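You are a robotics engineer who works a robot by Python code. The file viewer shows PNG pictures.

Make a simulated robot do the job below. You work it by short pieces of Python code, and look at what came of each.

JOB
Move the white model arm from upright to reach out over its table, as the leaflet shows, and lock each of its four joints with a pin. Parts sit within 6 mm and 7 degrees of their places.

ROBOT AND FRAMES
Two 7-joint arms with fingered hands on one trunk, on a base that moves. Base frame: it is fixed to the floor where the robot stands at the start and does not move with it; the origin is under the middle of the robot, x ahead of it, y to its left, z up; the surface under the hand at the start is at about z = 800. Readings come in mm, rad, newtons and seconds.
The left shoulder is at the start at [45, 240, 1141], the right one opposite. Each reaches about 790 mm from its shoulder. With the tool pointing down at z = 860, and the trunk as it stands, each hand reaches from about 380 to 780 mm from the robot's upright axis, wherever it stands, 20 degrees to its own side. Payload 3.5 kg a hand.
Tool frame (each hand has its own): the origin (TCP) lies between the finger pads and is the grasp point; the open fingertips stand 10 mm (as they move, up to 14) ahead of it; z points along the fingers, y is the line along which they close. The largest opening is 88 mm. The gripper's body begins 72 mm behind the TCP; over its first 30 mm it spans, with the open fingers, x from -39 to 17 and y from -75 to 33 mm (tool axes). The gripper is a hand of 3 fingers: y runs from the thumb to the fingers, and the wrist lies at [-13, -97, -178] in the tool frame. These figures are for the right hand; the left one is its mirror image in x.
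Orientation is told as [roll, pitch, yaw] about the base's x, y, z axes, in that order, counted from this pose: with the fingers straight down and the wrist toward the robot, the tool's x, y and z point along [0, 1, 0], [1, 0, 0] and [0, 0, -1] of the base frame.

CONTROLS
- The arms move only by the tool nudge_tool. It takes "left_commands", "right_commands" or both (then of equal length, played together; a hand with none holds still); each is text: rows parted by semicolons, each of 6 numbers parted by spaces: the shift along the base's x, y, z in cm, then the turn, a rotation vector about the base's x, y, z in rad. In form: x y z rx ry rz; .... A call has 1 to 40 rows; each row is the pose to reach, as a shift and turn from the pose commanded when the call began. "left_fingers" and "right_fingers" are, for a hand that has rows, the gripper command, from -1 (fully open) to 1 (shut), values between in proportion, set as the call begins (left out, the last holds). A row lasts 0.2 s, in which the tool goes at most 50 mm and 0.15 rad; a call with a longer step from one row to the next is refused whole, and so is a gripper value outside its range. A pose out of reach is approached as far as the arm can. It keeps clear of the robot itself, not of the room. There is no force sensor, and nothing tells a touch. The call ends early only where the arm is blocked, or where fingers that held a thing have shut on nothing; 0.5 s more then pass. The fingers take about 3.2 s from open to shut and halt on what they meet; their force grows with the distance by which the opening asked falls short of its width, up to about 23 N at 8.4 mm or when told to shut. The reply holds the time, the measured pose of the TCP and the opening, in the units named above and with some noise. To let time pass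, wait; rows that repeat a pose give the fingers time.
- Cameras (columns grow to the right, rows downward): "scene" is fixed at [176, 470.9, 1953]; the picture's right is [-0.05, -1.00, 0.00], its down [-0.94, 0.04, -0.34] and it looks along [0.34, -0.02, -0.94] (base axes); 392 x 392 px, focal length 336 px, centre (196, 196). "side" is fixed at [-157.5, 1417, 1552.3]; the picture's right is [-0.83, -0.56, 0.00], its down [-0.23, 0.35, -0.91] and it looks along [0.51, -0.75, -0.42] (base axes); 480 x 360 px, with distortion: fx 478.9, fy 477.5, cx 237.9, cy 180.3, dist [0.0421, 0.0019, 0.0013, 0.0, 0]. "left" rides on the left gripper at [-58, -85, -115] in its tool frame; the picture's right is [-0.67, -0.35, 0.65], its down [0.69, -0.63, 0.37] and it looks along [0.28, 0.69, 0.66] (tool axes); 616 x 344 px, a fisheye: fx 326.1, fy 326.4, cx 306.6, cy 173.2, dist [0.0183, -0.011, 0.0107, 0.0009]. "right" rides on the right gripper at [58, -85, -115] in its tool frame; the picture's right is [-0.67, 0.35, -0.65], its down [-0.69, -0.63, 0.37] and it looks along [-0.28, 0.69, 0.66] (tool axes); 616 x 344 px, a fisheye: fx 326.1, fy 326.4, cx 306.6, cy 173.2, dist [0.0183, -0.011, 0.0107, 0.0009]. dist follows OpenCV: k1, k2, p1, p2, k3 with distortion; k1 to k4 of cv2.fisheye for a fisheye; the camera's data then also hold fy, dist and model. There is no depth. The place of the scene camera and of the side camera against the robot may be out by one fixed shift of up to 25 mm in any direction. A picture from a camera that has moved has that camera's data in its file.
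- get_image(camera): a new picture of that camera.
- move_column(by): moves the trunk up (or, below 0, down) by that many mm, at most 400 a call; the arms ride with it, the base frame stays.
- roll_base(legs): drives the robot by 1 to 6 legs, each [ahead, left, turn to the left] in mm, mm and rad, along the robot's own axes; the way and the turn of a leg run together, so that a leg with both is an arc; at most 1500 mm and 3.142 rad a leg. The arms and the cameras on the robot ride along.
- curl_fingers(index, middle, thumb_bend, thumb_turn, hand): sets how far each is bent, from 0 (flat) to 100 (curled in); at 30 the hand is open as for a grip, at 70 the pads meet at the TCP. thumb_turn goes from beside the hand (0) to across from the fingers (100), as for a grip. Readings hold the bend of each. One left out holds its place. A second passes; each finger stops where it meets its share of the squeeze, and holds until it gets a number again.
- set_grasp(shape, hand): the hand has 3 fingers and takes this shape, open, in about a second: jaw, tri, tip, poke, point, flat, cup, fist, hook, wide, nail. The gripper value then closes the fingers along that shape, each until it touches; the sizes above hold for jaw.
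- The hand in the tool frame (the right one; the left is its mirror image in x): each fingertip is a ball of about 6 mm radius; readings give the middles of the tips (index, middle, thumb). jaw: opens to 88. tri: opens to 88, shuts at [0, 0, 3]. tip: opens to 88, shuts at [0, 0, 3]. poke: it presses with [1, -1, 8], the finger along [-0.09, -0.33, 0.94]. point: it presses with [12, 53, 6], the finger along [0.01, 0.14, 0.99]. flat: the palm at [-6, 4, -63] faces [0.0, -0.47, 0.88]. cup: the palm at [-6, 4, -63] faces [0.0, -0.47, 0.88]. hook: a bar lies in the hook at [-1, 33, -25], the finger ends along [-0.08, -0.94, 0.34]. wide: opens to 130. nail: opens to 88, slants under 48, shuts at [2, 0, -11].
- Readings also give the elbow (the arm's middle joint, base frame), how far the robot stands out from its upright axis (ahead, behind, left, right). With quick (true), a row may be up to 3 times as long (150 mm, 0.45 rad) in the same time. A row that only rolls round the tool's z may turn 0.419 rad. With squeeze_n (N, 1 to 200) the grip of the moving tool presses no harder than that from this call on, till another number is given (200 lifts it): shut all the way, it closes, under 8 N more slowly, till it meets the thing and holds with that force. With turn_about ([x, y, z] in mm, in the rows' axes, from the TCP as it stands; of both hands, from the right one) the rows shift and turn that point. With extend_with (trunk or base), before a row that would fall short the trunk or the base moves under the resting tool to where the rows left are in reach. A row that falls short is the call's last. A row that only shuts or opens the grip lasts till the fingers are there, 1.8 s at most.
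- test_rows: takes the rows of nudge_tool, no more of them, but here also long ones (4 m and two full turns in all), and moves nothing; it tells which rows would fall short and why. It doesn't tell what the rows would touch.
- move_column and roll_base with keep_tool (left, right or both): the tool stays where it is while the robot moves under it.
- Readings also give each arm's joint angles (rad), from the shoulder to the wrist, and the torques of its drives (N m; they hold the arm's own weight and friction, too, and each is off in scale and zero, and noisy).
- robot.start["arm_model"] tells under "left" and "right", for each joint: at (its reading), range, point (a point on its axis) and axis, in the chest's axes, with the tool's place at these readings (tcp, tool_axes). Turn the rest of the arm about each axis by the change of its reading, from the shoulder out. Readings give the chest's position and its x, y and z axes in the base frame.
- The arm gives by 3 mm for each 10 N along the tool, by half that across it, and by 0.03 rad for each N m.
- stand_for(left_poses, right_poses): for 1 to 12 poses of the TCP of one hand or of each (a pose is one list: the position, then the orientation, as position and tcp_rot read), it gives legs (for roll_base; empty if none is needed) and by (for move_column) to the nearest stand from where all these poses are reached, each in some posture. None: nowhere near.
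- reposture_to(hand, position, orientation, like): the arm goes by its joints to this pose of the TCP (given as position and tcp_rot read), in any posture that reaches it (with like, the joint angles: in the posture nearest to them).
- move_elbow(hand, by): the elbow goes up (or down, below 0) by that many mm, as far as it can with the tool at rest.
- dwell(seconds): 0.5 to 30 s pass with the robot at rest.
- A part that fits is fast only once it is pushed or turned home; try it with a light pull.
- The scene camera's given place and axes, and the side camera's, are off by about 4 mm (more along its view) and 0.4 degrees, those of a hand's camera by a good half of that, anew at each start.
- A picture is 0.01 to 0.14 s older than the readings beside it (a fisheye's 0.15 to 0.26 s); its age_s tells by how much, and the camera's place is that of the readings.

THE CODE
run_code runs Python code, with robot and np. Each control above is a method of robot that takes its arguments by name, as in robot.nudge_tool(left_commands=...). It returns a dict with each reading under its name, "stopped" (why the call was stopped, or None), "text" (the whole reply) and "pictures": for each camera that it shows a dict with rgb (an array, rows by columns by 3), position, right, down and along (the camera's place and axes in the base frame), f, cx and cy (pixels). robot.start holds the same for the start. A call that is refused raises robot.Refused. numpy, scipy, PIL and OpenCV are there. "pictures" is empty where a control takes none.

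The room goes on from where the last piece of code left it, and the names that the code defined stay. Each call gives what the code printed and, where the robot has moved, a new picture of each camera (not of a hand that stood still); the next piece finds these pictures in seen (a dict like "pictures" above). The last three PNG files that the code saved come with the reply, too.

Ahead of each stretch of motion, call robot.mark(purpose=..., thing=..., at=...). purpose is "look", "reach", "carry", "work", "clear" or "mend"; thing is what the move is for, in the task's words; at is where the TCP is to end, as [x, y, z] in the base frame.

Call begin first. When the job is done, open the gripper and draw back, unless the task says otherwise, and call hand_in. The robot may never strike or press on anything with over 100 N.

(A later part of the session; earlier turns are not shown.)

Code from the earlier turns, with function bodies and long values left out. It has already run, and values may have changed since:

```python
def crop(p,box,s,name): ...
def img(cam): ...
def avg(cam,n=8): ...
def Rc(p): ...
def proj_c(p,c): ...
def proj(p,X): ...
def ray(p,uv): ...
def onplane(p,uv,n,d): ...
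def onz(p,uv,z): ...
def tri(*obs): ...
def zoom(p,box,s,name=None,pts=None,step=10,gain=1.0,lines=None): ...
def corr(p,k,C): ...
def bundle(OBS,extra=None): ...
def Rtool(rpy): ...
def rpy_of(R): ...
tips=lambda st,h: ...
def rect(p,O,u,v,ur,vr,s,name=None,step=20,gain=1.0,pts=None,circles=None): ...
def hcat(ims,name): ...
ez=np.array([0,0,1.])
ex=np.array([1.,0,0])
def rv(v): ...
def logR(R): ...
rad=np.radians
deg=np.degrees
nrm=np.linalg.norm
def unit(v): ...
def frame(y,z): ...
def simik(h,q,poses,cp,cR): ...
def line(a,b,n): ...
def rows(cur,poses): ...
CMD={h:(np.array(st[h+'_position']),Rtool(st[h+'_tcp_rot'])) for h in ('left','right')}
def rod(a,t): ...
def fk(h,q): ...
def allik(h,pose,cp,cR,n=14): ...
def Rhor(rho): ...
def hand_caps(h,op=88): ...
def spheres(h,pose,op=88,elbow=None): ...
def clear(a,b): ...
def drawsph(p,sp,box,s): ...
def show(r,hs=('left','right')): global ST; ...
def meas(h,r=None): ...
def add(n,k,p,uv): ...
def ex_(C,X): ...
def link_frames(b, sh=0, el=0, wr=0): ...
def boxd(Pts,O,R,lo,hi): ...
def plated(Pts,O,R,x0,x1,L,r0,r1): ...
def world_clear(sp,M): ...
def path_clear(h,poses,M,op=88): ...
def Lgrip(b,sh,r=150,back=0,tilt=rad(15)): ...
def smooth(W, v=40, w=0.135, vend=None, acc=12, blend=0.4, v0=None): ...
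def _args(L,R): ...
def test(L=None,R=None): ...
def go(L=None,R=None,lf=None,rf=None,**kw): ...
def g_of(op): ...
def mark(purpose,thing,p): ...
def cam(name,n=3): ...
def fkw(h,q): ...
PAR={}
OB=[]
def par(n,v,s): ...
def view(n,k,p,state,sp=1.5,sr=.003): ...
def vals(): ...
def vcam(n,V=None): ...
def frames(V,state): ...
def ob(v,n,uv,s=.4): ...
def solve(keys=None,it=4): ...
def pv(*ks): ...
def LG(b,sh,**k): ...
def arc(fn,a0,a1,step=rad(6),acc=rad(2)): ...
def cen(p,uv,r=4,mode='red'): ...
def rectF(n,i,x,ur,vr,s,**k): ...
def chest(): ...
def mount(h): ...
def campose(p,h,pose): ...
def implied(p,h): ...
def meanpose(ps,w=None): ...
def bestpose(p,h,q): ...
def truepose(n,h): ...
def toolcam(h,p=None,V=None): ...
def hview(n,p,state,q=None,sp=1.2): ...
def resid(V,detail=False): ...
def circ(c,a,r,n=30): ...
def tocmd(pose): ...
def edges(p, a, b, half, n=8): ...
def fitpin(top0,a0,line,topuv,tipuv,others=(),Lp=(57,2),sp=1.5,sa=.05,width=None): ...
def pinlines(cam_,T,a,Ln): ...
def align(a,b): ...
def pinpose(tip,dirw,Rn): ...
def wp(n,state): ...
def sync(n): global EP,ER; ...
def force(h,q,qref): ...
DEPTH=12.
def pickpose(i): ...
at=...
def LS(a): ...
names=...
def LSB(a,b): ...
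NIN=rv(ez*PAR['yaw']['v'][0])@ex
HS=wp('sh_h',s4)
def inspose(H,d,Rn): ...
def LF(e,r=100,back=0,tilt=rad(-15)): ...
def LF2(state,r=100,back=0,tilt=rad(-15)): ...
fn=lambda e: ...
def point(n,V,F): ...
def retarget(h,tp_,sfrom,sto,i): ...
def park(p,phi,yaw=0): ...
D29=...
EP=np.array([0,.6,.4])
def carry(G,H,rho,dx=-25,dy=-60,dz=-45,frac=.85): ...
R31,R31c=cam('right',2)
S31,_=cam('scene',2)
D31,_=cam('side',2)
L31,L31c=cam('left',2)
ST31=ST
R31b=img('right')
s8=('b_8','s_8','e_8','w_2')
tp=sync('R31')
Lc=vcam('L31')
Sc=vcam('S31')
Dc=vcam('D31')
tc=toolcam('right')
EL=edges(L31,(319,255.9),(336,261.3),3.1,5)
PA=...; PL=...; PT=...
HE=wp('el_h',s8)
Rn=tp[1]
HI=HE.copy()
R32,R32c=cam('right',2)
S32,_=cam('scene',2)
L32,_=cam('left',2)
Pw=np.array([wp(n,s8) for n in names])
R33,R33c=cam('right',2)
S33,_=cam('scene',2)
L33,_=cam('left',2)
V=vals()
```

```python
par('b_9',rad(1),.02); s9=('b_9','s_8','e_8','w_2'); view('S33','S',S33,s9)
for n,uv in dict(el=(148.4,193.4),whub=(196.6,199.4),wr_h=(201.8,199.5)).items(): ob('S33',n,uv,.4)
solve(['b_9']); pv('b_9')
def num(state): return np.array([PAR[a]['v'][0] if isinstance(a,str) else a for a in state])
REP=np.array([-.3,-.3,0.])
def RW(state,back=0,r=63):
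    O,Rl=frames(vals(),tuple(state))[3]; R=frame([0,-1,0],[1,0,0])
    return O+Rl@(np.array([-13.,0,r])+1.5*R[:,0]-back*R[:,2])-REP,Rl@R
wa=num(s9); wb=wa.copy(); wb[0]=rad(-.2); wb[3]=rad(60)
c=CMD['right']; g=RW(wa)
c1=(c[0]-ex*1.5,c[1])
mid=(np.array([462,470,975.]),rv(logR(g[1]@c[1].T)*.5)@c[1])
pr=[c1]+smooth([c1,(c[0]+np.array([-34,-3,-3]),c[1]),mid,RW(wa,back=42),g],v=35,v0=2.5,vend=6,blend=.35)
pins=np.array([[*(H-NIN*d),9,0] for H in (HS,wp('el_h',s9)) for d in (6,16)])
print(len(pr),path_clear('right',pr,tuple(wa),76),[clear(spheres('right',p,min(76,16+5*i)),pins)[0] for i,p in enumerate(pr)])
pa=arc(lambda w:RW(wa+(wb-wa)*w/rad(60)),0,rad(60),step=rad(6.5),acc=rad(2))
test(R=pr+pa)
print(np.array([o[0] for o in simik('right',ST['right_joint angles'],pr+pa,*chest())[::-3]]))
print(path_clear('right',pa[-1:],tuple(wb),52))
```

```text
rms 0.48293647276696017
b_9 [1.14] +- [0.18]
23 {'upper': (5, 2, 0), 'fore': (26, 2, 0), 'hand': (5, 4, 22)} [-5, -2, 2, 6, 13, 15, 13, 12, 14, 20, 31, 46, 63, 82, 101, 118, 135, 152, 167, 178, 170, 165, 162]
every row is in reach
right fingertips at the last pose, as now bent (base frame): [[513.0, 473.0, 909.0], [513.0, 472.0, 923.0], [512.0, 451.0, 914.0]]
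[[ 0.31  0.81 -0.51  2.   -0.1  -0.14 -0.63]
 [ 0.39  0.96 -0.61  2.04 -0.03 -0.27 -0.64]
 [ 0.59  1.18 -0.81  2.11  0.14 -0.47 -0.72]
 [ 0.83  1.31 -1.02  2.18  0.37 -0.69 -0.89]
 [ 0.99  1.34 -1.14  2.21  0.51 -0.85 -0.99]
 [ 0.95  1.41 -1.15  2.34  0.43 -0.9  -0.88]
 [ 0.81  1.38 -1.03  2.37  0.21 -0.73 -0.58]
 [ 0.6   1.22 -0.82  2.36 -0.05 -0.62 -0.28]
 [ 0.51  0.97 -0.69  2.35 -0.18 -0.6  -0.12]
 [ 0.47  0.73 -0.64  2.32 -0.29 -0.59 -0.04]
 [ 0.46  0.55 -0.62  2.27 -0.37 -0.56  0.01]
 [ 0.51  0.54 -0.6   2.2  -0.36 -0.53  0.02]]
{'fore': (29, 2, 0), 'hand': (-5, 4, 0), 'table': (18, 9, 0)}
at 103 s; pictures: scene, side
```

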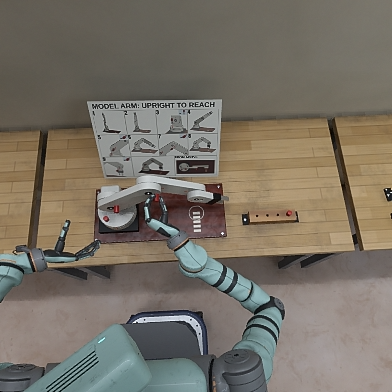

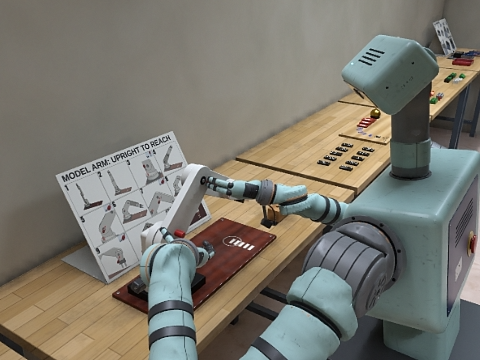

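```python
mark('clear','third pin',c[0]+np.array([-34,-3,-3]))
r=go(R=[c],rf=g_of(26),squeeze_n=15)
pr=smooth([c,(c[0]+np.array([-36,-3,-3]),c[1]),mid,RW(wa,back=42),g],v=35,v0=6,vend=6,blend=.35)
mark('reach','white model arm, hand',g[0])
r=go(R=pr,rf=g_of(76))
R34,R34c=cam('right',2); S34,_=cam('scene',2); L34,_=cam('left',2); D34,_=cam('side',2); ST34=ST
nn=['el','el_h','el_f','whub','wr_h','wr_m','tf','tn']; Pw=np.array([wp(n,s9) for n in nn]); print(dict(zip(nn,proj(R34c,Pw).round(1).tolist())))
zoom(R34,(150,100,450,344),4,'a.png',pts=proj(R34c,Pw),gain=1.4)
T=tips(ST,'right'); HE=wp('el_h',s9)
zoom(L34,(290,160,380,295),8,'b.png',lines=[proj(Lc,circ(HE-NIN*d,NIN,8)) for d in (0.5,21.5)],pts=proj(Lc,T),gain=1.4)
zoom(S34,(140,170,250,250),11,'c.png',pts=proj(vcam('S0'),np.r_[Pw,T]),gain=1.3)
```

```text
t 105.0 stopped None
right pos [491.7, 578.0, 1047.0] err [ 0.16 -1.04  1.17] [-0.04  0.32  0.03] open 23.7 tips [[5.2, 18.6, 4.3], [-9.2, 18.7, 4.7], [0.5, -20.8, 3.7]]
   q [0.524, 0.548, -0.597, 2.199, -0.335, -0.532, 0.016] tq [8.33, 3.39, 3.04, 4.29, -0.2, 0.19, 0.07] elbow [168.3, 259.8, 897.1] bend [58.0, 58.0, 59.0, 100.0]
t 109.7 stopped None
right pos [517.4, 406.0, 945.3] err [ 0.54  0.46 -0.26] [ 0.14  0.35 -0.06] open 77.5 tips [[5.4, 44.2, 4.1], [-9.1, 44.7, 3.0], [-0.1, -45.3, 3.0]]
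   q [1.093, 1.367, -1.271, 2.211, 0.461, -0.829, -0.899] tq [9.52, 7.43, 4.71, 1.45, -0.25, -0.05, -0.01] elbow [196.6, 129.6, 1129.3] bend [35.0, 36.0, 33.0, 98.0]
{'el': [485.7, 385.3], 'el_h': [475.6, 377.9], 'el_f': [439.3, 369.7], 'whub': [385.3, 300.8], 'wr_h': [364.2, 283.2], 'wr_m': [404.6, 279.1], 'tf': [197.9, 189.9], 'tn': [236.4, 144.0]}
at 111 s; pictures: scene, right, side, a.png, b.png, c.png
```

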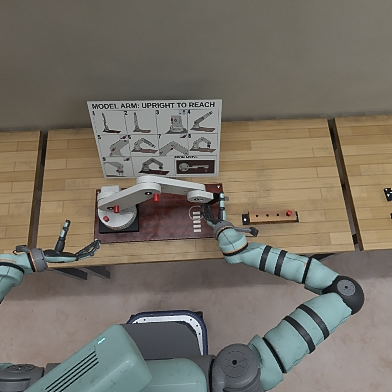

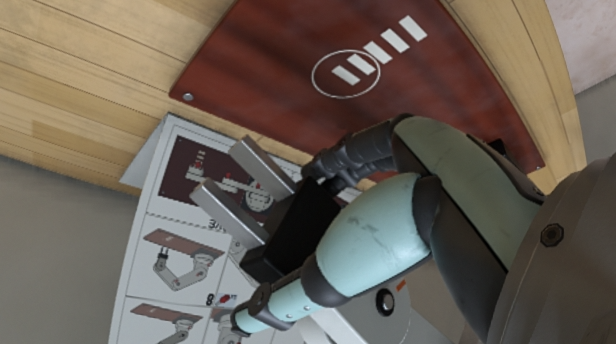

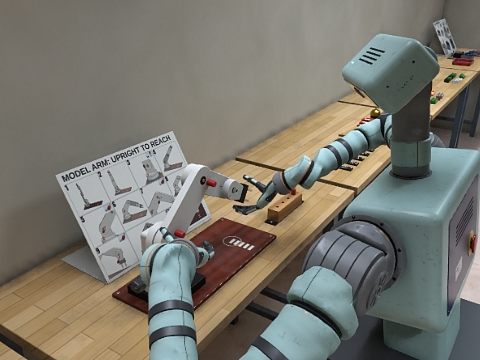

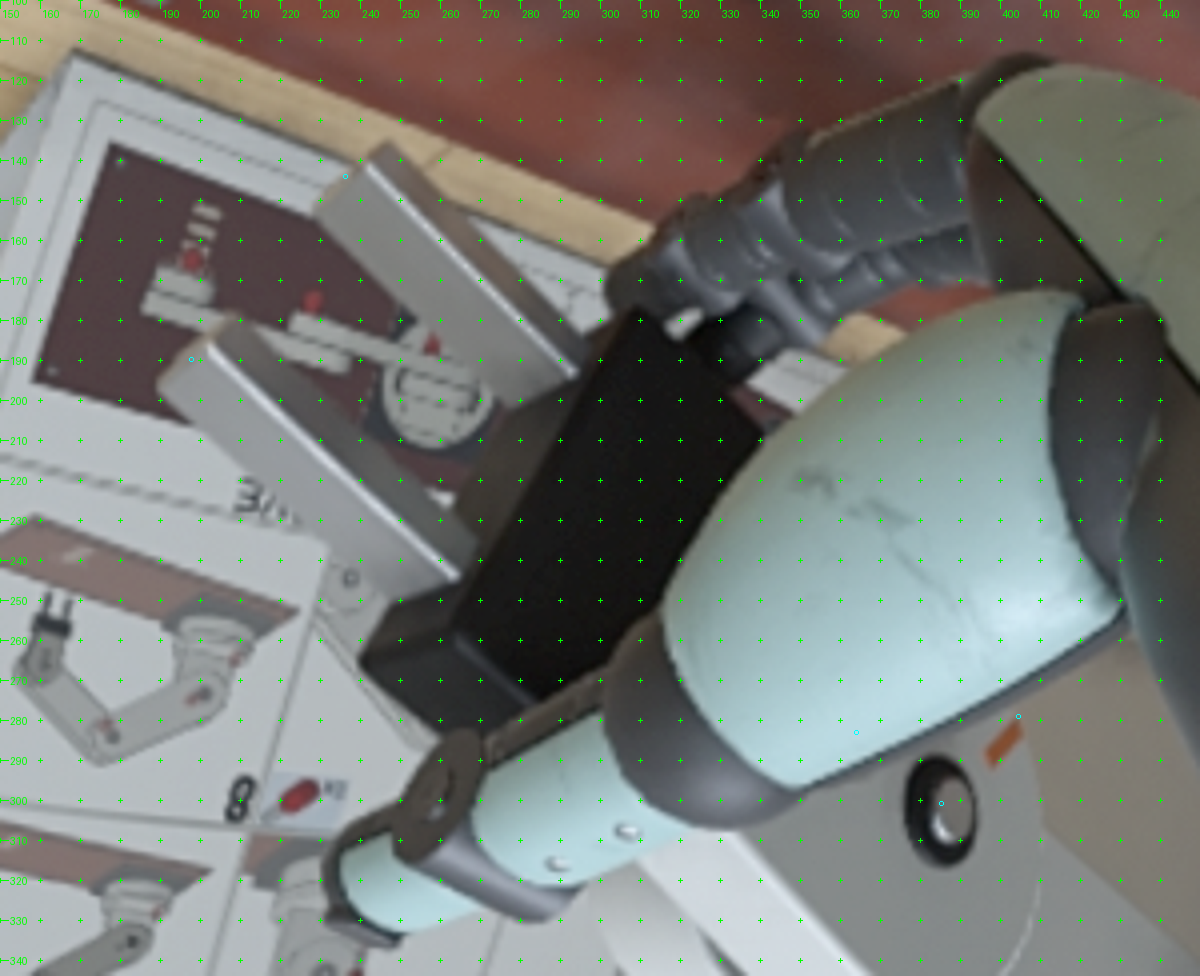

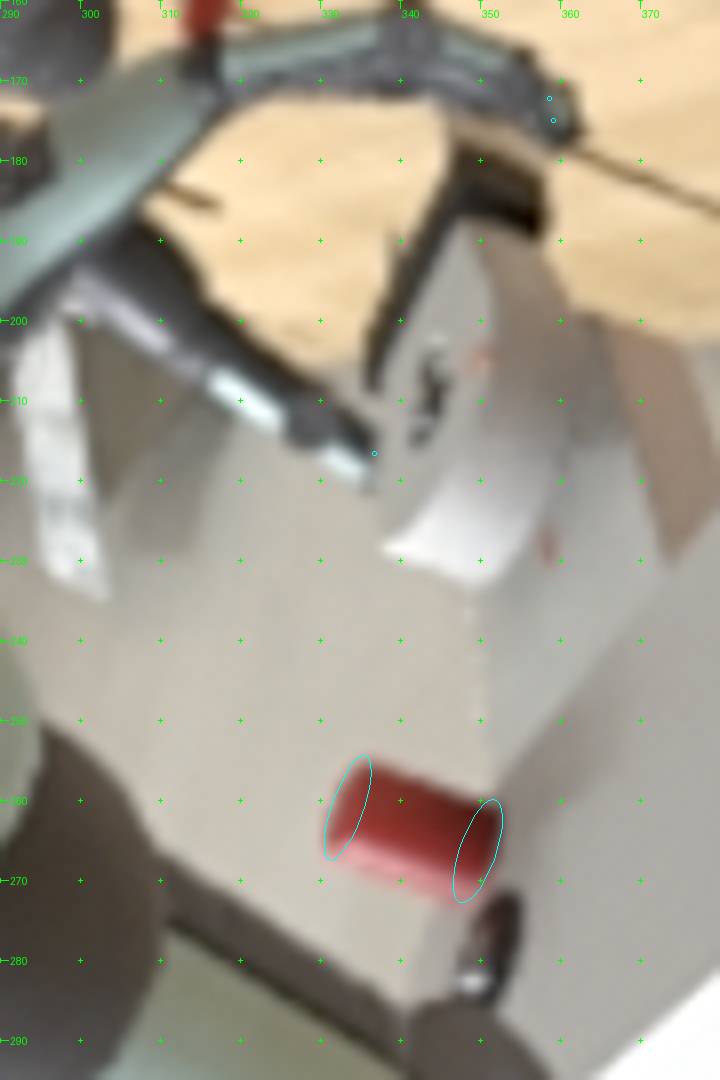

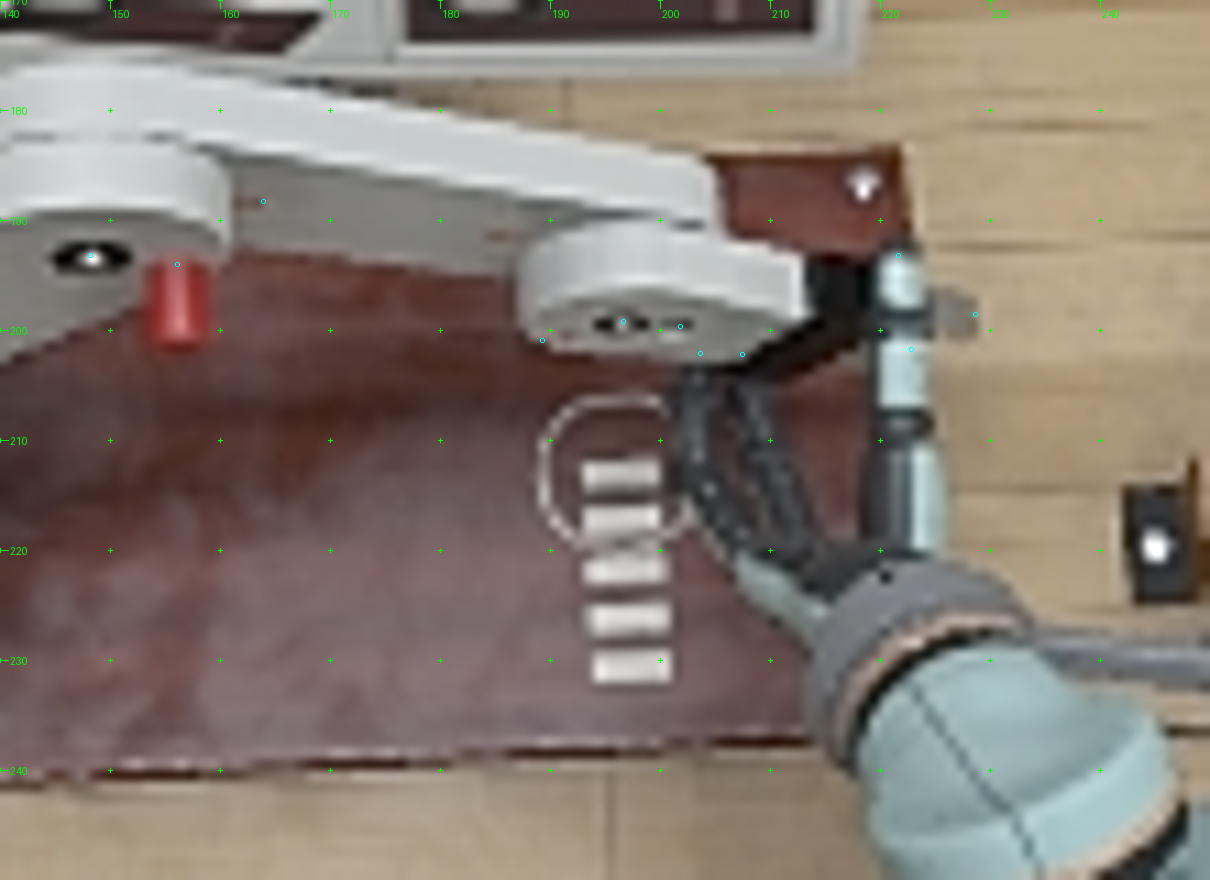

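```python
hview('R34',R34,s9)
for n,uv,s_ in (('whub',(385,302.6),.7),('wr_m',(404.8,281.5),.8),('tf',(199,188.7),1),('tn',(237.6,144.8),1),('FR',cen(R34,(188,96),6,'bright'),.7),('b1',cen(R34,(347,75),9,'bright'),1.5)): ob('R34',n,uv,s_)
solve(['vR34','b_9']); tp=sync('R34'); pv('b_9')
REP=EP.copy(); wa=num(s9); wb=wa.copy(); wb[0]=rad(-.4); wb[3]=rad(60.5); wb[1]=rad(50); wb[2]=rad(70.2)
r=go(R=[RW(wa)]*4,rf=1,squeeze_n=16)
pa=arc(lambda w:RW(wa+(wb-wa)*w/rad(60)),0,rad(60),step=rad(6.5),acc=rad(1.6))
if 42<r['right_opening']<60:
    mark('work','white model arm, wrist joint',pa[-1][0])
    r=go(R=pa)
R35,R35c=cam('right',2); S35,_=cam('scene',2); L35,_=cam('left',2); D35,_=cam('side',2); ST35=ST
sF=tuple(rad([0,50,70,60])); Pw=np.array([wp(n,sF) for n in nn]); print(dict(zip(nn,proj(R35c,Pw).round(1).tolist())))
zoom(R35,(170,120,470,344),4.5,'a.png',pts=proj(R35c,Pw),gain=1.4)
hcat([zoom(L35,(300,110,400,295),5,pts=proj(Lc,Pw),gain=1.4),zoom(D35,(190,160,270,250),10,pts=proj(vcam('D0'),Pw),gain=1.3)],'b.png')
zoom(S35,(140,170,250,250),11,'c.png',pts=proj(vcam('S0'),Pw),gain=1.3)
```

```text
rms 0.5041153901548879
sync [ 1.11  0.42 -0.4 ] [ 0.07  0.31 -0.05]
b_9 [0.84] +- [0.11]
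t 114.2 stopped None
right pos [513.7, 405.4, 944.9] err [-0.02  0.54 -1.06] [0.14 0.35 0.25] open 53.0 tips [[5.1, 34.0, 2.6], [-8.9, 34.2, 3.3], [-0.2, -33.1, 2.5]]
   q [1.087, 1.374, -1.269, 2.224, 0.457, -0.834, -0.894] tq [9.85, 7.93, 5.29, 1.55, -0.44, -0.09, -0.04] elbow [194.4, 131.0, 1127.9] bend [45.0, 45.0, 47.0, 100.0]
t 117.2 stopped None
right pos [507.0, 461.1, 913.4] err [ 0.11  0.23 -1.25] [-0.3   0.22  0.07] open 46.6 tips [[4.5, 32.1, 3.4], [-9.3, 32.0, 3.2], [0.5, -29.1, 2.9]]
   q [0.314, 0.845, -0.538, 2.012, -0.319, -0.154, -0.375] tq [8.93, 5.93, 5.84, 5.17, -0.3, 0.4, -0.03] elbow [103.2, 178.9, 932.4] bend [47.0, 46.0, 52.0, 99.0]
{'el': [458.9, 213.2], 'el_h': [451.8, 222.0], 'el_f': [421.7, 239.6], 'whub': [381.7, 304.2], 'wr_h': [360.7, 287.2], 'wr_m': [401.4, 282.2], 'tf': [196.3, 197.7], 'tn': [234.2, 151.0]}
at 119 s; pictures: scene, right, side, a.png, b.png, c.png
```

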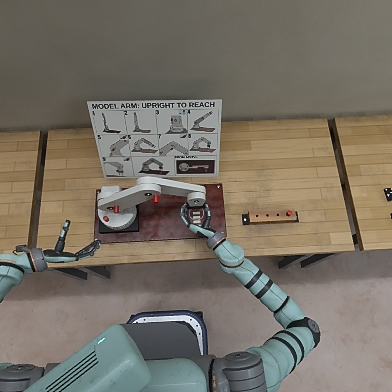

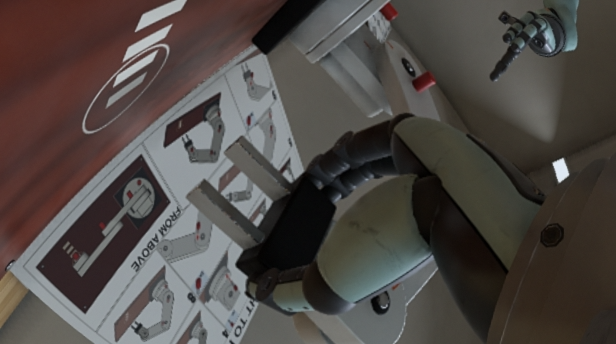

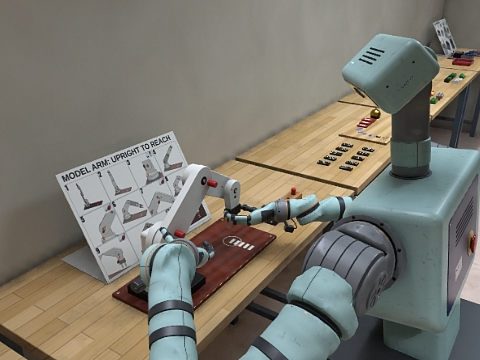

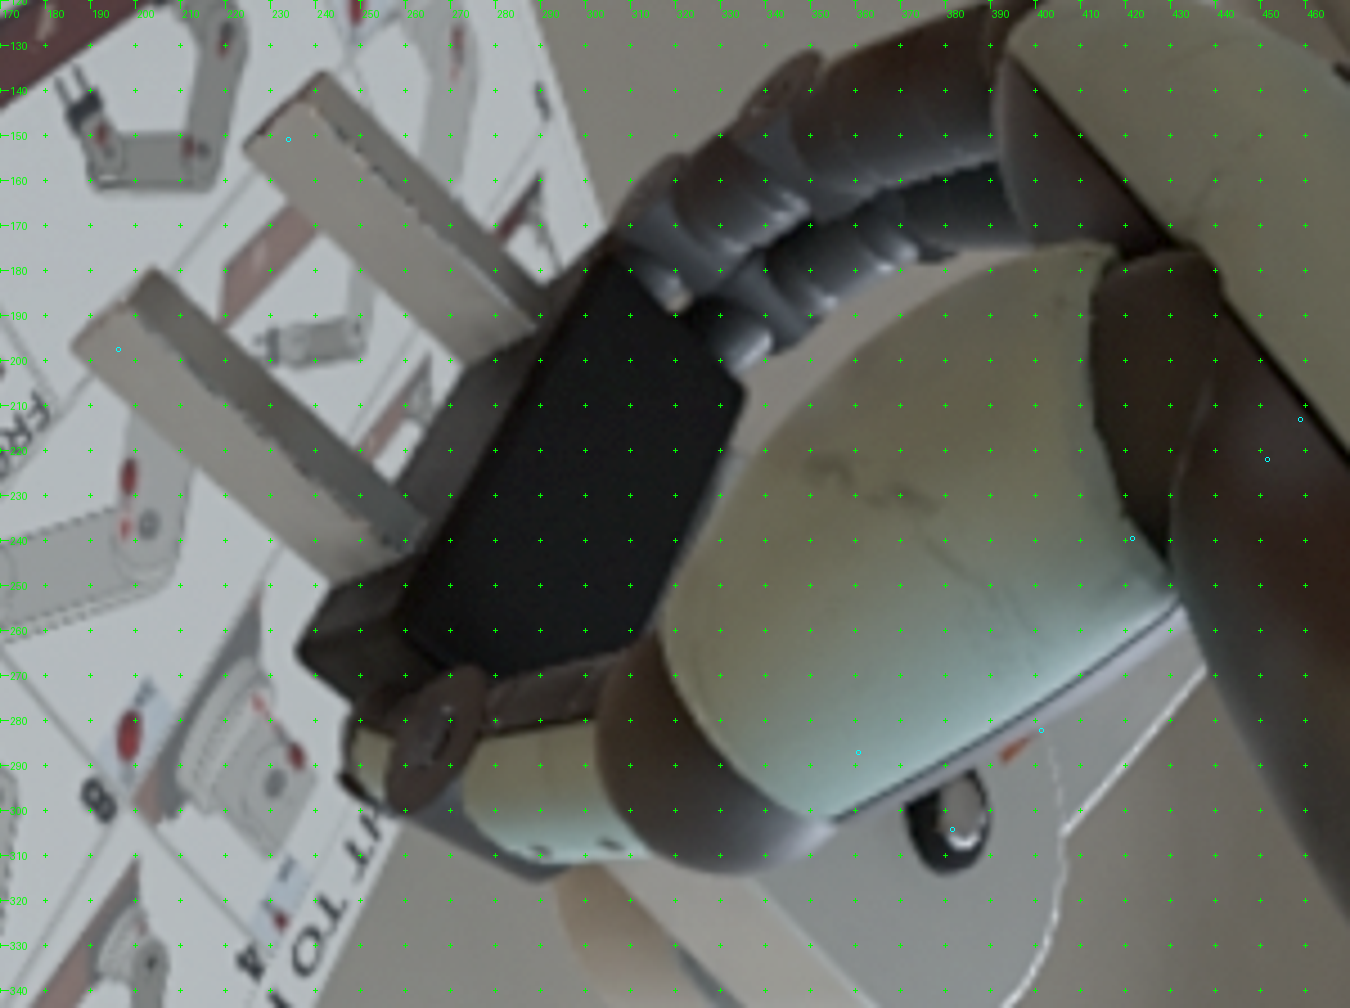

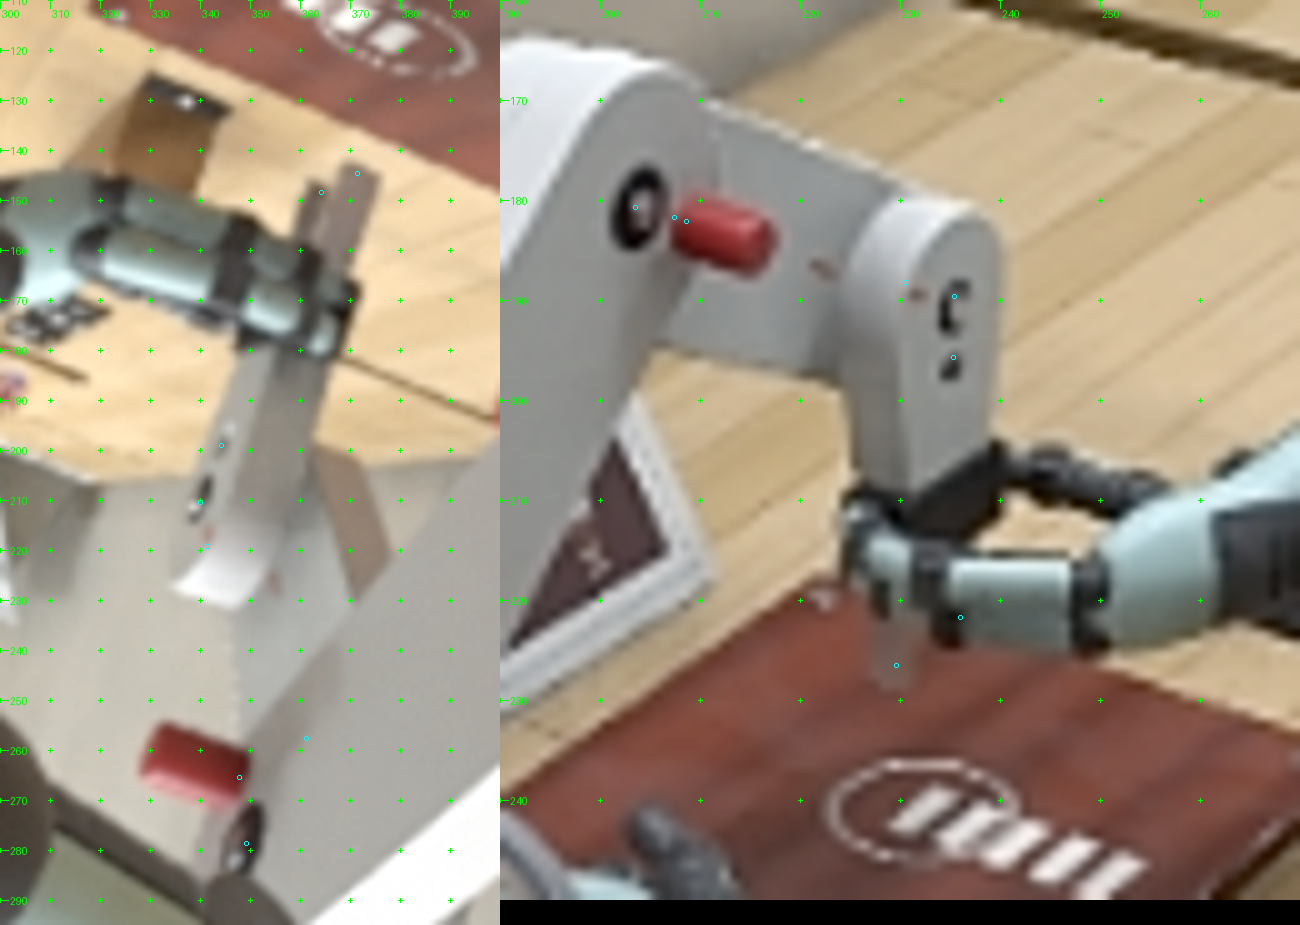

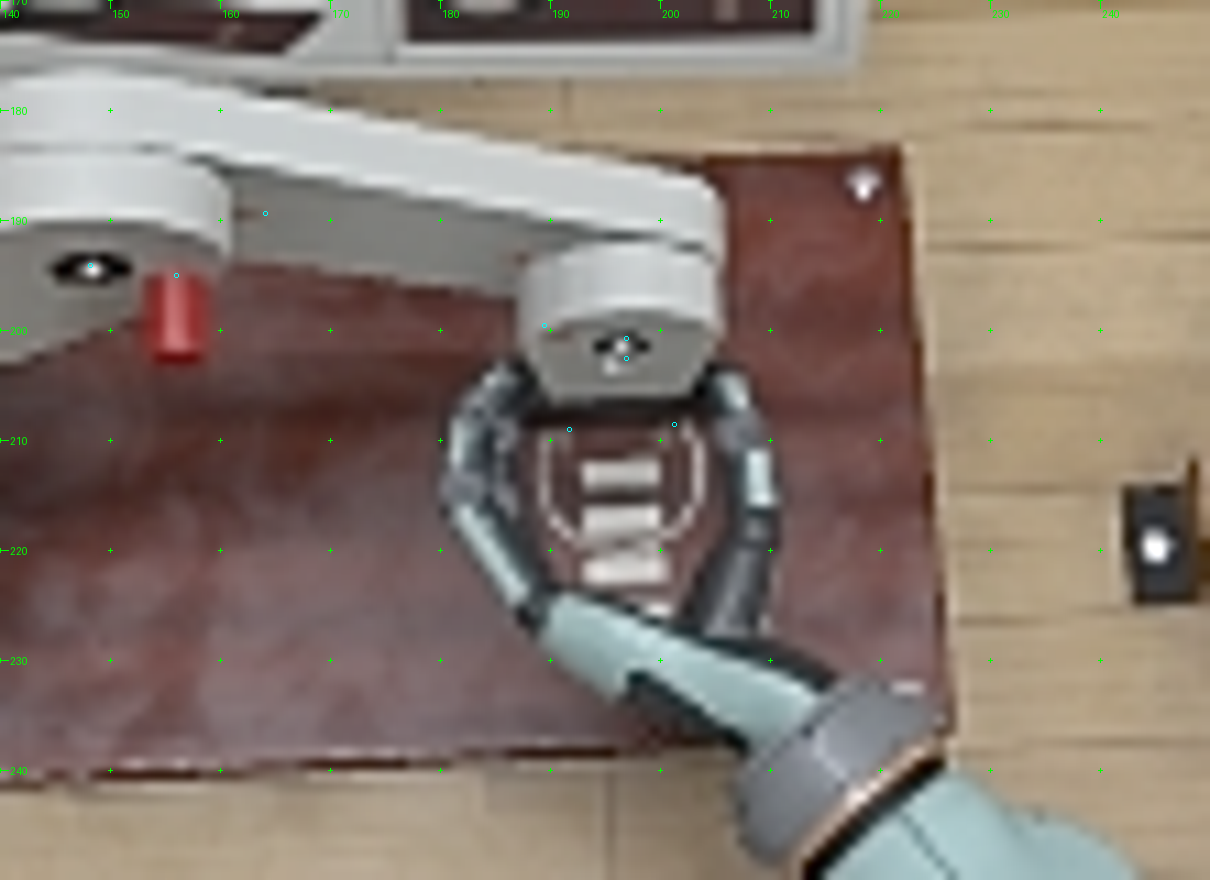

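```python
par('b_10',0,.02); par('s_10',rad(50),.02); par('e_10',rad(70.5),.02); par('w_10',rad(60),.05); s10=('b_10','s_10','e_10','w_10')
hview('R35',R35,s10); view('S35','S',S35,s10); view('D35','D',D35,s10); hview('L35',L35,s10)
for n,uv,s_ in (('whub',(380.8,302),.7),('tf',(195.5,188.2),1),('tn',(233.5,144),1),('FR',cen(R35,(10,265),5,'bright'),1.5)): ob('R35',n,uv,s_)
for n,uv in dict(el=(148.2,194.4),whub=(196.4,201.4)).items(): ob('S35',n,uv,.3)
for n,uv in dict(el=(203.9,180.8),whub=(235.6,190.6),wr_h=(235.2,196.9),tn=(229,228)).items(): ob('D35',n,uv,.4)
for n,uv in dict(el=(348.8,278),whub=(340.4,208.5),tf=(372.5,143.5),tn=(364.3,147),RL=(337.2,130.2)).items(): ob('L35',n,uv,.7)
solve(); pv('b_10','s_10','e_10','w_10','ma','b1')
print([(v,n,np.round(e,1)) for v,n,e in resid(vals(),True) if v[1:] in('35','34') and nrm(e)>.5])
for n in ('el','whub','tf','tn'): print(n,wp(n,s10),wp(n,s10)-wp(n,sF))
```

```text
rms 0.875055911952703
b_10 [-0.23] +- [0.15]
s_10 [50.26] +- [0.2]
e_10 [70.74] +- [0.3]
w_10 [60.26] +- [0.41]
ma [49.86 70.06 59.5 ] +- [0.35 0.43 0.87]
b1 [513.31 460.21 811.85] +- [0.65 0.55 0.79]
[('R34', 'tf', array([-0.3,  0.8])), ('R34', 'tn', array([-0.6, -0.3])), ('R34', 'FR', array([0.6, 0. ])), ('R34', 'b1', array([-0.6, -0.5])), ('R35', 'tn', array([0.7, 0.5])), ('R35', 'FR', array([-1.5,  0.1])), ('L35', 'tf', array([-7.1,  2.6])), ('L35', 'tn', array([ 8.1, -4.3])), ('L35', 'RL', array([-0.5, -0.4]))]
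el [ 501.15  598.52 1058.89] [-0.52 -0.41 -0.58]
whub [501.17 461.15 976.36] [-1.08  1.01 -2.99]
tf [510.22 447.56 864.75] [-1.15  3.42 -3.32]
tn [510.21 479.65 865.45] [-1.02  3.42 -2.61]
at 119 s; pictures: none, as the robot has not moved
```

```python
OB[:]=[(v,{'tf':'tn','tn':'tf'}.get(n,n) if v=='L35' else n,uv,s_) for v,n,uv,s_ in OB]
solve(); pv('b_10','s_10','e_10','w_10')
tp=truepose('R35','right')
t_=retarget('right',tp,s10,tuple(rad([-.3,50.1,69.7,60.1])),3); print(t_[0]-CMD['right'][0],deg(logR(t_[1]@CMD['right'][1].T)))
t_=(t_[0]+ez*1.0,t_[1])
r=go(R=line(CMD['right'],t_,3))
R36,R36c=cam('right',2); S36,_=cam('scene',2); L36,_=cam('left',2); D36,_=cam('side',2); ST36=ST
Pw=np.array([wp(n,sF) for n in nn]); Lc=vcam('L35')
zoom(R36,(170,120,470,344),4.5,'a.png',pts=proj(R36c,Pw),gain=1.4)
hcat([zoom(L36,(300,110,400,295),5,pts=proj(Lc,Pw),gain=1.4),zoom(D36,(190,160,270,250),10,pts=proj(vcam('D0'),Pw),gain=1.3)],'b.png')
zoom(S36,(140,170,250,250),11,'c.png',pts=proj(vcam('S0'),Pw),gain=1.3)
```

```text
rms 0.49564613800710766
b_10 [-0.24] +- [0.14]
s_10 [50.25] +- [0.2]
e_10 [70.71] +- [0.3]
w_10 [60.17] +- [0.4]
[-0.27 -2.7   3.16] [-1.23  0.   -0.06]
t 122.3 stopped None
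right pos [505.5, 457.2, 918.5] err [-1.13 -0.97 -0.31] [-0.16  0.28  0.06] open 46.6 tips [[5.1, 31.4, 4.2], [-9.3, 32.0, 3.2], [0.5, -29.1, 2.9]]
   q [0.325, 0.874, -0.546, 2.033, -0.302, -0.183, -0.368] tq [10.21, 5.8, 5.58, 6.18, -0.39, 0.49, -0.12] elbow [107.2, 174.7, 939.0] bend [47.0, 46.0, 52.0, 99.0]
at 124 s; pictures: scene, right, side, a.png, b.png, c.png
```

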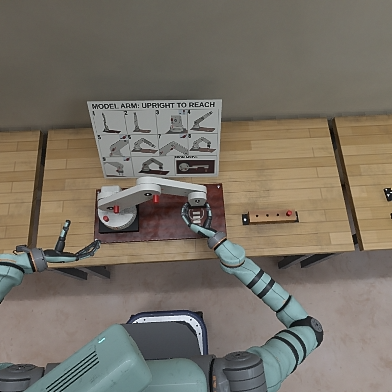

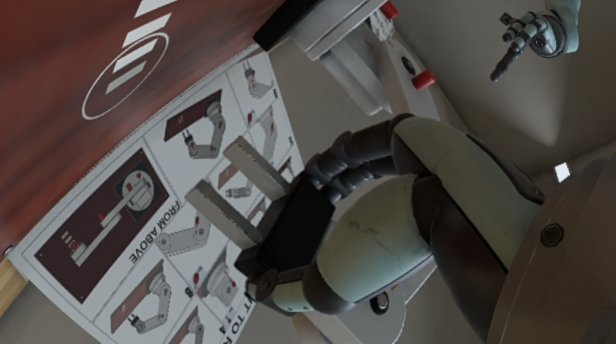

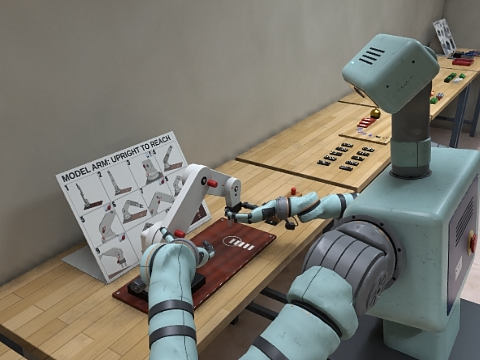

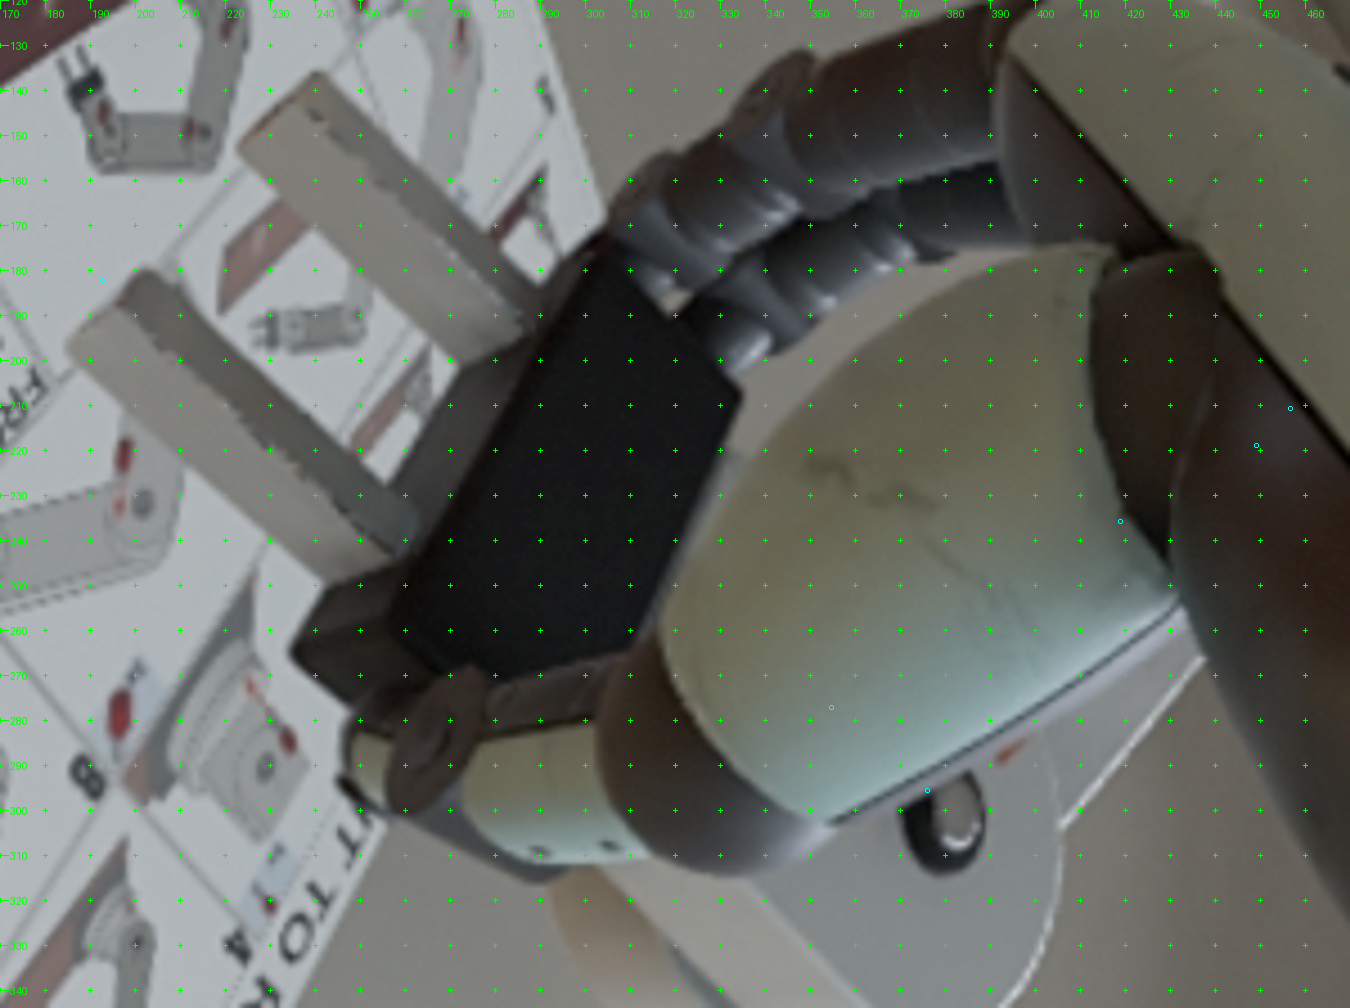

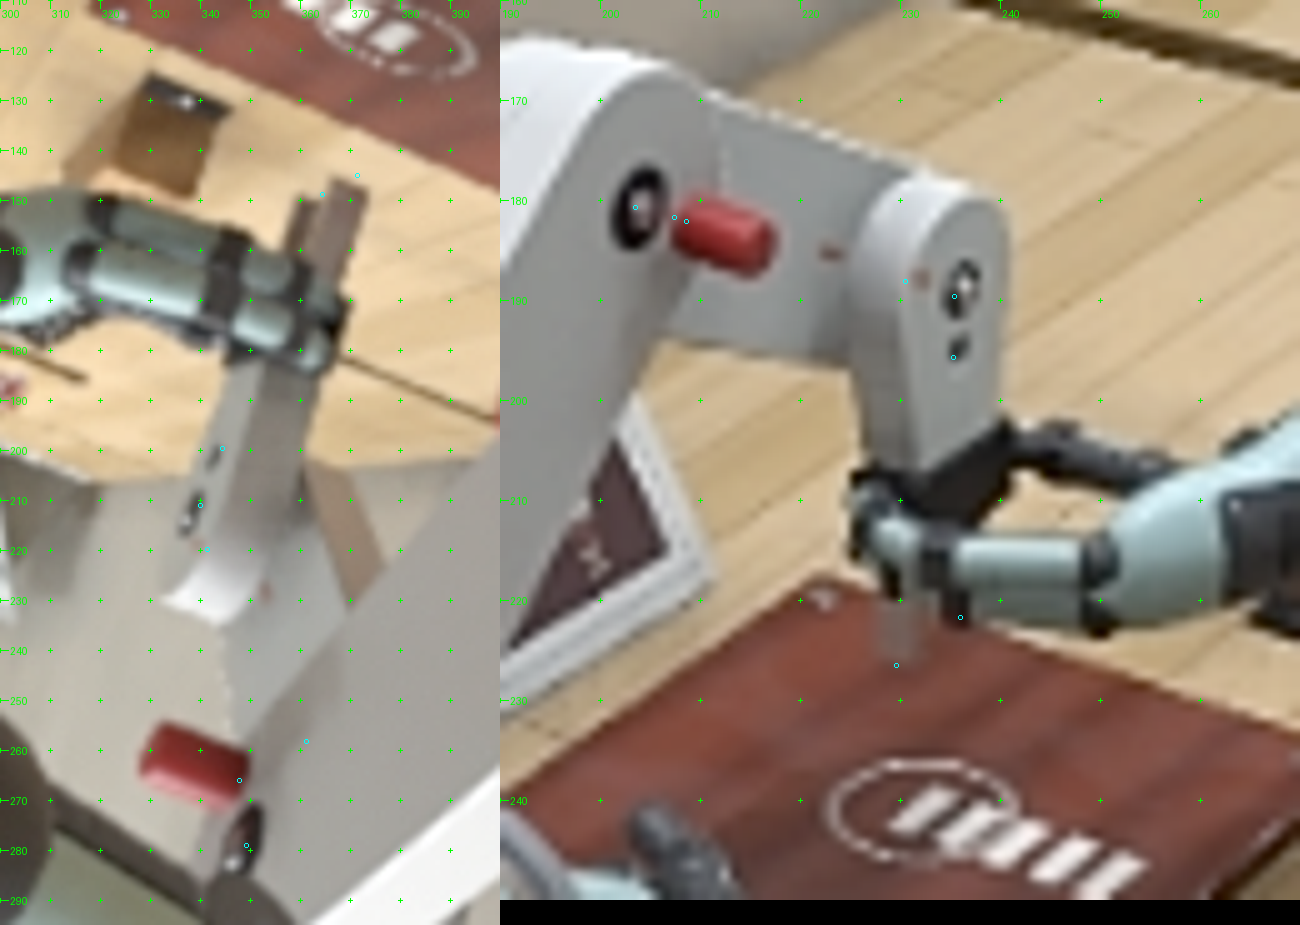

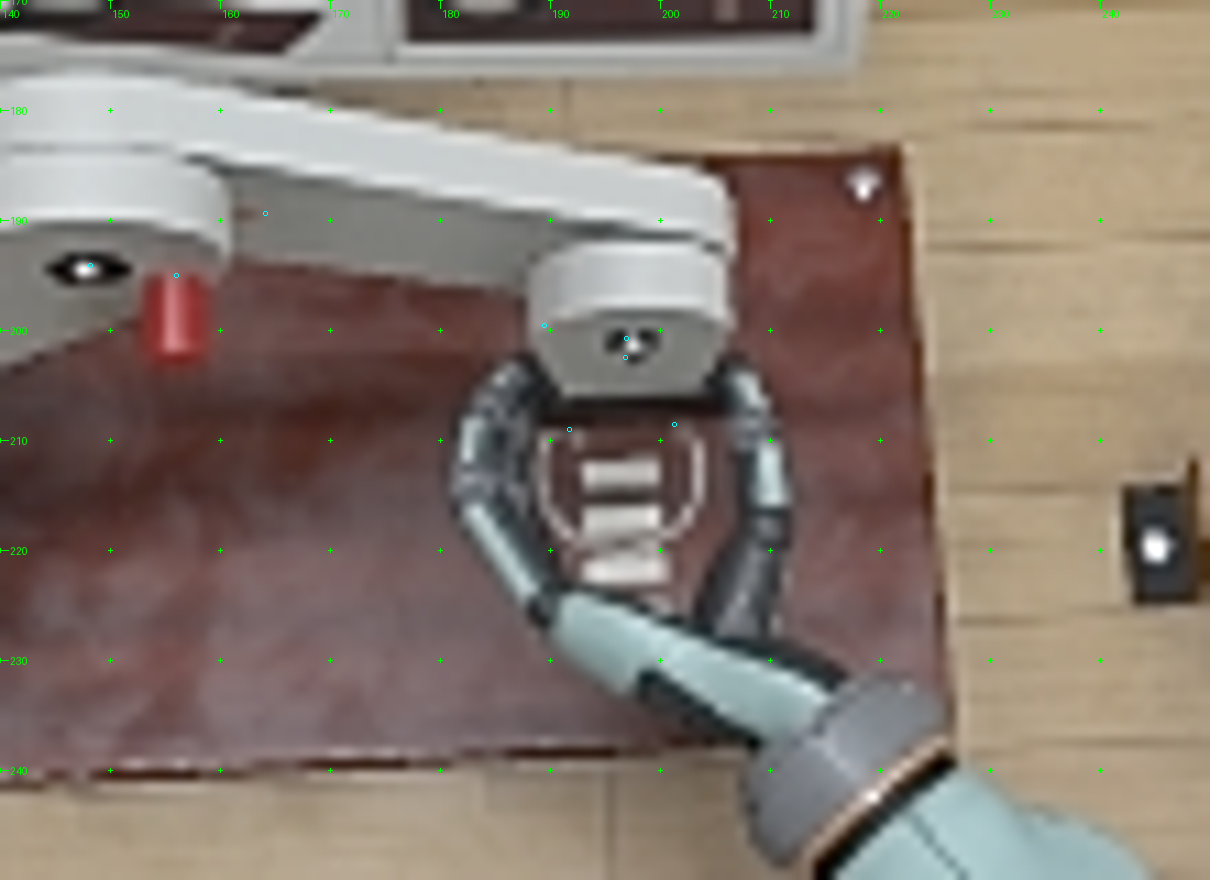

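```python
par('b_11',0,.02); par('s_11',rad(50.2),.01); par('e_11',rad(69.3),.02); par('w_11',rad(60),.05); s11=('b_11','s_11','e_11','w_11')
hview('R36',R36,s11); view('S36','S',S36,s11); view('D36','D',D36,s11); hview('L36',L36,s11)
for n,uv,s_ in (('whub',(379.8,302),.7),('tf',(194.2,188.2),1),('tn',(232.3,144),1),('FR',cen(R36,(9,249),5,'bright'),1.5)): ob('R36',n,uv,s_)
for n,uv in dict(el=(148.1,194.5),whub=(197.3,201.2)).items(): ob('S36',n,uv,.3)
for n,uv in dict(el=(203.9,180.8),whub=(236.1,188.8),wr_h=(235.9,195),tn=(229.7,226)).items(): ob('D36',n,uv,.4)
for n,uv in dict(el=(348.6,278),whub=(338,212),tf=(370,146.5),tn=(362,150),RL=(337.2,130.2)).items(): ob('L36',n,uv,.7)
solve(['b_11','s_11','e_11','w_11','vR36','vL36']); pv(*s11)
for n in ('el','whub','tf'): print(n,wp(n,s11),wp(n,s11)-wp(n,sF))
if abs(deg(PAR['w_11']['v'][0])-60)<1.6:
    c=CMD['right']; GP=np.array([-.9,-0.5,3.0])
    g=pickpose(4); g=(g[0]-np.array([-.3,.3,-.5]),g[1])
    c1=(c[0]-ez*1.0,c[1])
    pr=smooth([c1,(c1[0]+np.array([-55,-4,0]),c[1]),(g[0]+ez*55,g[1]),g],v=45,vend=6,v0=7,blend=.33)
    print(len(pr),path_clear('right',pr,tuple(num(s11)),70),path_clear('right',pr[3:],tuple(num(s11)),45))
    if test(R=pr):
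        mark('clear','white model arm, hand',c1[0]+np.array([-55,-4,0]))
        r=go(R=[c1]*2,rf=g_of(74))
        print(r['right_opening'])
```

```text
rms 0.859525920785161
b_11 [-0.36] +- [0.11]
s_11 [50.18] +- [0.17]
e_11 [68.88] +- [0.26]
w_11 [61.14] +- [0.38]
el [ 500.86  598.71 1059.06] [-0.82 -0.21 -0.4 ]
whub [500.56 458.65 981.22] [-1.69 -1.5   1.88]
tf [509.52 442.89 869.94] [-1.8  -1.16  1.82]
21 {'fore': (35, 2, 0), 'hand': (4, 0, 0), 'table': (24, 9, 0), 'rack': (8, 0, 20)} {'fore': (59, 2, 1), 'hand': (25, 2, 2), 'table': (33, 2, 17), 'rack': (8, 2, 17)}
every row is in reach
right fingertips at the last pose, as now bent (base frame): [[501.0, 172.0, 851.0], [512.0, 162.0, 852.0], [462.0, 126.0, 852.0]]
t 127.3 stopped None
right pos [506.3, 457.0, 917.3] err [-0.33 -1.17 -0.51] [-0.04  0.05 -0.28] open 76.9 tips [[5.1, 43.2, 4.3], [-9.0, 43.3, 3.7], [0.6, -44.5, 3.1]]
   q [0.319, 0.867, -0.541, 2.026, -0.307, -0.176, -0.372] tq [6.86, 6.81, 3.72, 4.27, 0.03, 0.1, 0.07] elbow [108.1, 177.3, 937.9] bend [36.0, 36.0, 35.0, 98.0]
76.9
at 127 s; pictures: scene, right, side
```

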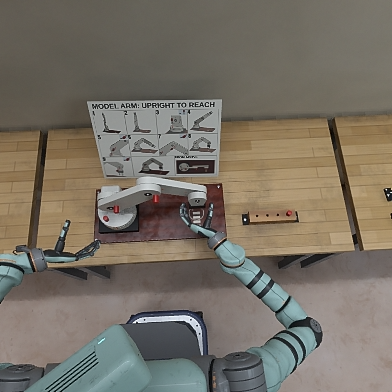

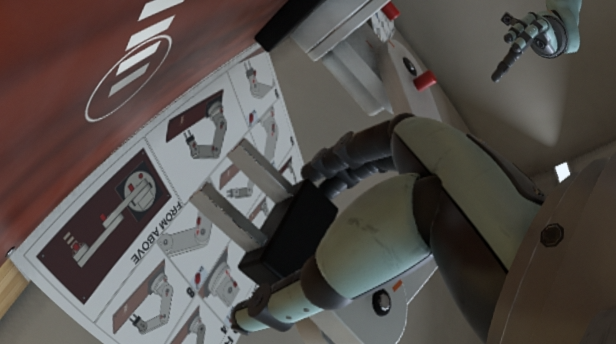

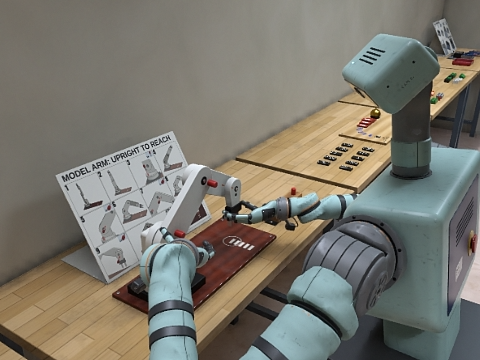

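```python
c=CMD['right']; c2=(c[0]+np.array([-42,-3,2]),c[1])
r=go(R=smooth([c,c2],acc=9))
pr=smooth([c2,(g[0]+ez*55,g[1]),g],v=45,vend=6,blend=.35)
print(path_clear('right',pr,tuple(num(s11)),70))
mark('reach','fourth pin',g[0])
r=go(R=pr,rf=g_of(34))
R37,R37c=cam('right',2); S37,_=cam('scene',2); L37,_=cam('left',2); D37,_=cam('side',2); ST37=ST
top=GP-ez*DEPTH; tc=toolcam('right')
Pw=np.array([PAR[k]['v'] for k in ('rk1','p4','FR')]); print(proj(R37c,Pw))
zoom(R37,(220,140,360,290),7,'a.png',lines=[proj(tc,circ(top+at*d,at,8)) for d in (0.5,21.5)],pts=proj(R37c,Pw),gain=1.4)
Pw=np.array([wp(n,s11) for n in nn]); Lc=vcam('L36')
hcat([zoom(L37,(300,110,400,295),5,pts=proj(Lc,Pw),gain=1.4),zoom(D37,(190,160,270,250),10,pts=proj(vcam('D0'),Pw),gain=1.3)],'b.png')
zoom(S37,(140,170,250,250),11,'c.png',pts=proj(vcam('S0'),Pw),gain=1.3)
```

```text
t 130.6 stopped None
right pos [465.0, 456.4, 918.9] err [ 0.37  1.23 -0.91] [-0.04  0.05 -0.28] open 76.9 tips [[5.1, 43.2, 4.3], [-9.0, 43.3, 3.7], [0.6, -44.5, 3.1]]
   q [0.188, 0.888, -0.499, 2.159, -0.33, -0.209, -0.379] tq [5.41, 6.05, 3.82, 3.95, -0.15, 0.26, 0.02] elbow [68.6, 164.1, 938.3] bend [36.0, 36.0, 35.0, 98.0]
{'fore': (45, 2, 3), 'hand': (11, 2, 3), 'table': (32, 9, 0), 'rack': (8, 0, 18)}
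t 136.4 stopped None
right pos [485.0, 146.9, 855.4] err [1.45 0.76 0.62] [ 0.12  0.28 -0.02] open 34.2 tips [[4.9, 23.3, 2.7], [-8.7, 22.3, 3.0], [0.2, -23.8, 2.3]]
   q [0.546, 1.255, -0.347, 1.225, 2.197, -1.319, -0.625] tq [8.46, 14.07, 5.15, 1.84, 0.25, 0.34, 0.07] elbow [142.3, 115.3, 1057.2] bend [55.0, 55.0, 55.0, 100.0]
[[240.14  69.13]
 [301.33 235.57]
 [309.66  25.57]]
at 138 s; pictures: scene, right, side, a.png, b.png, c.png
```

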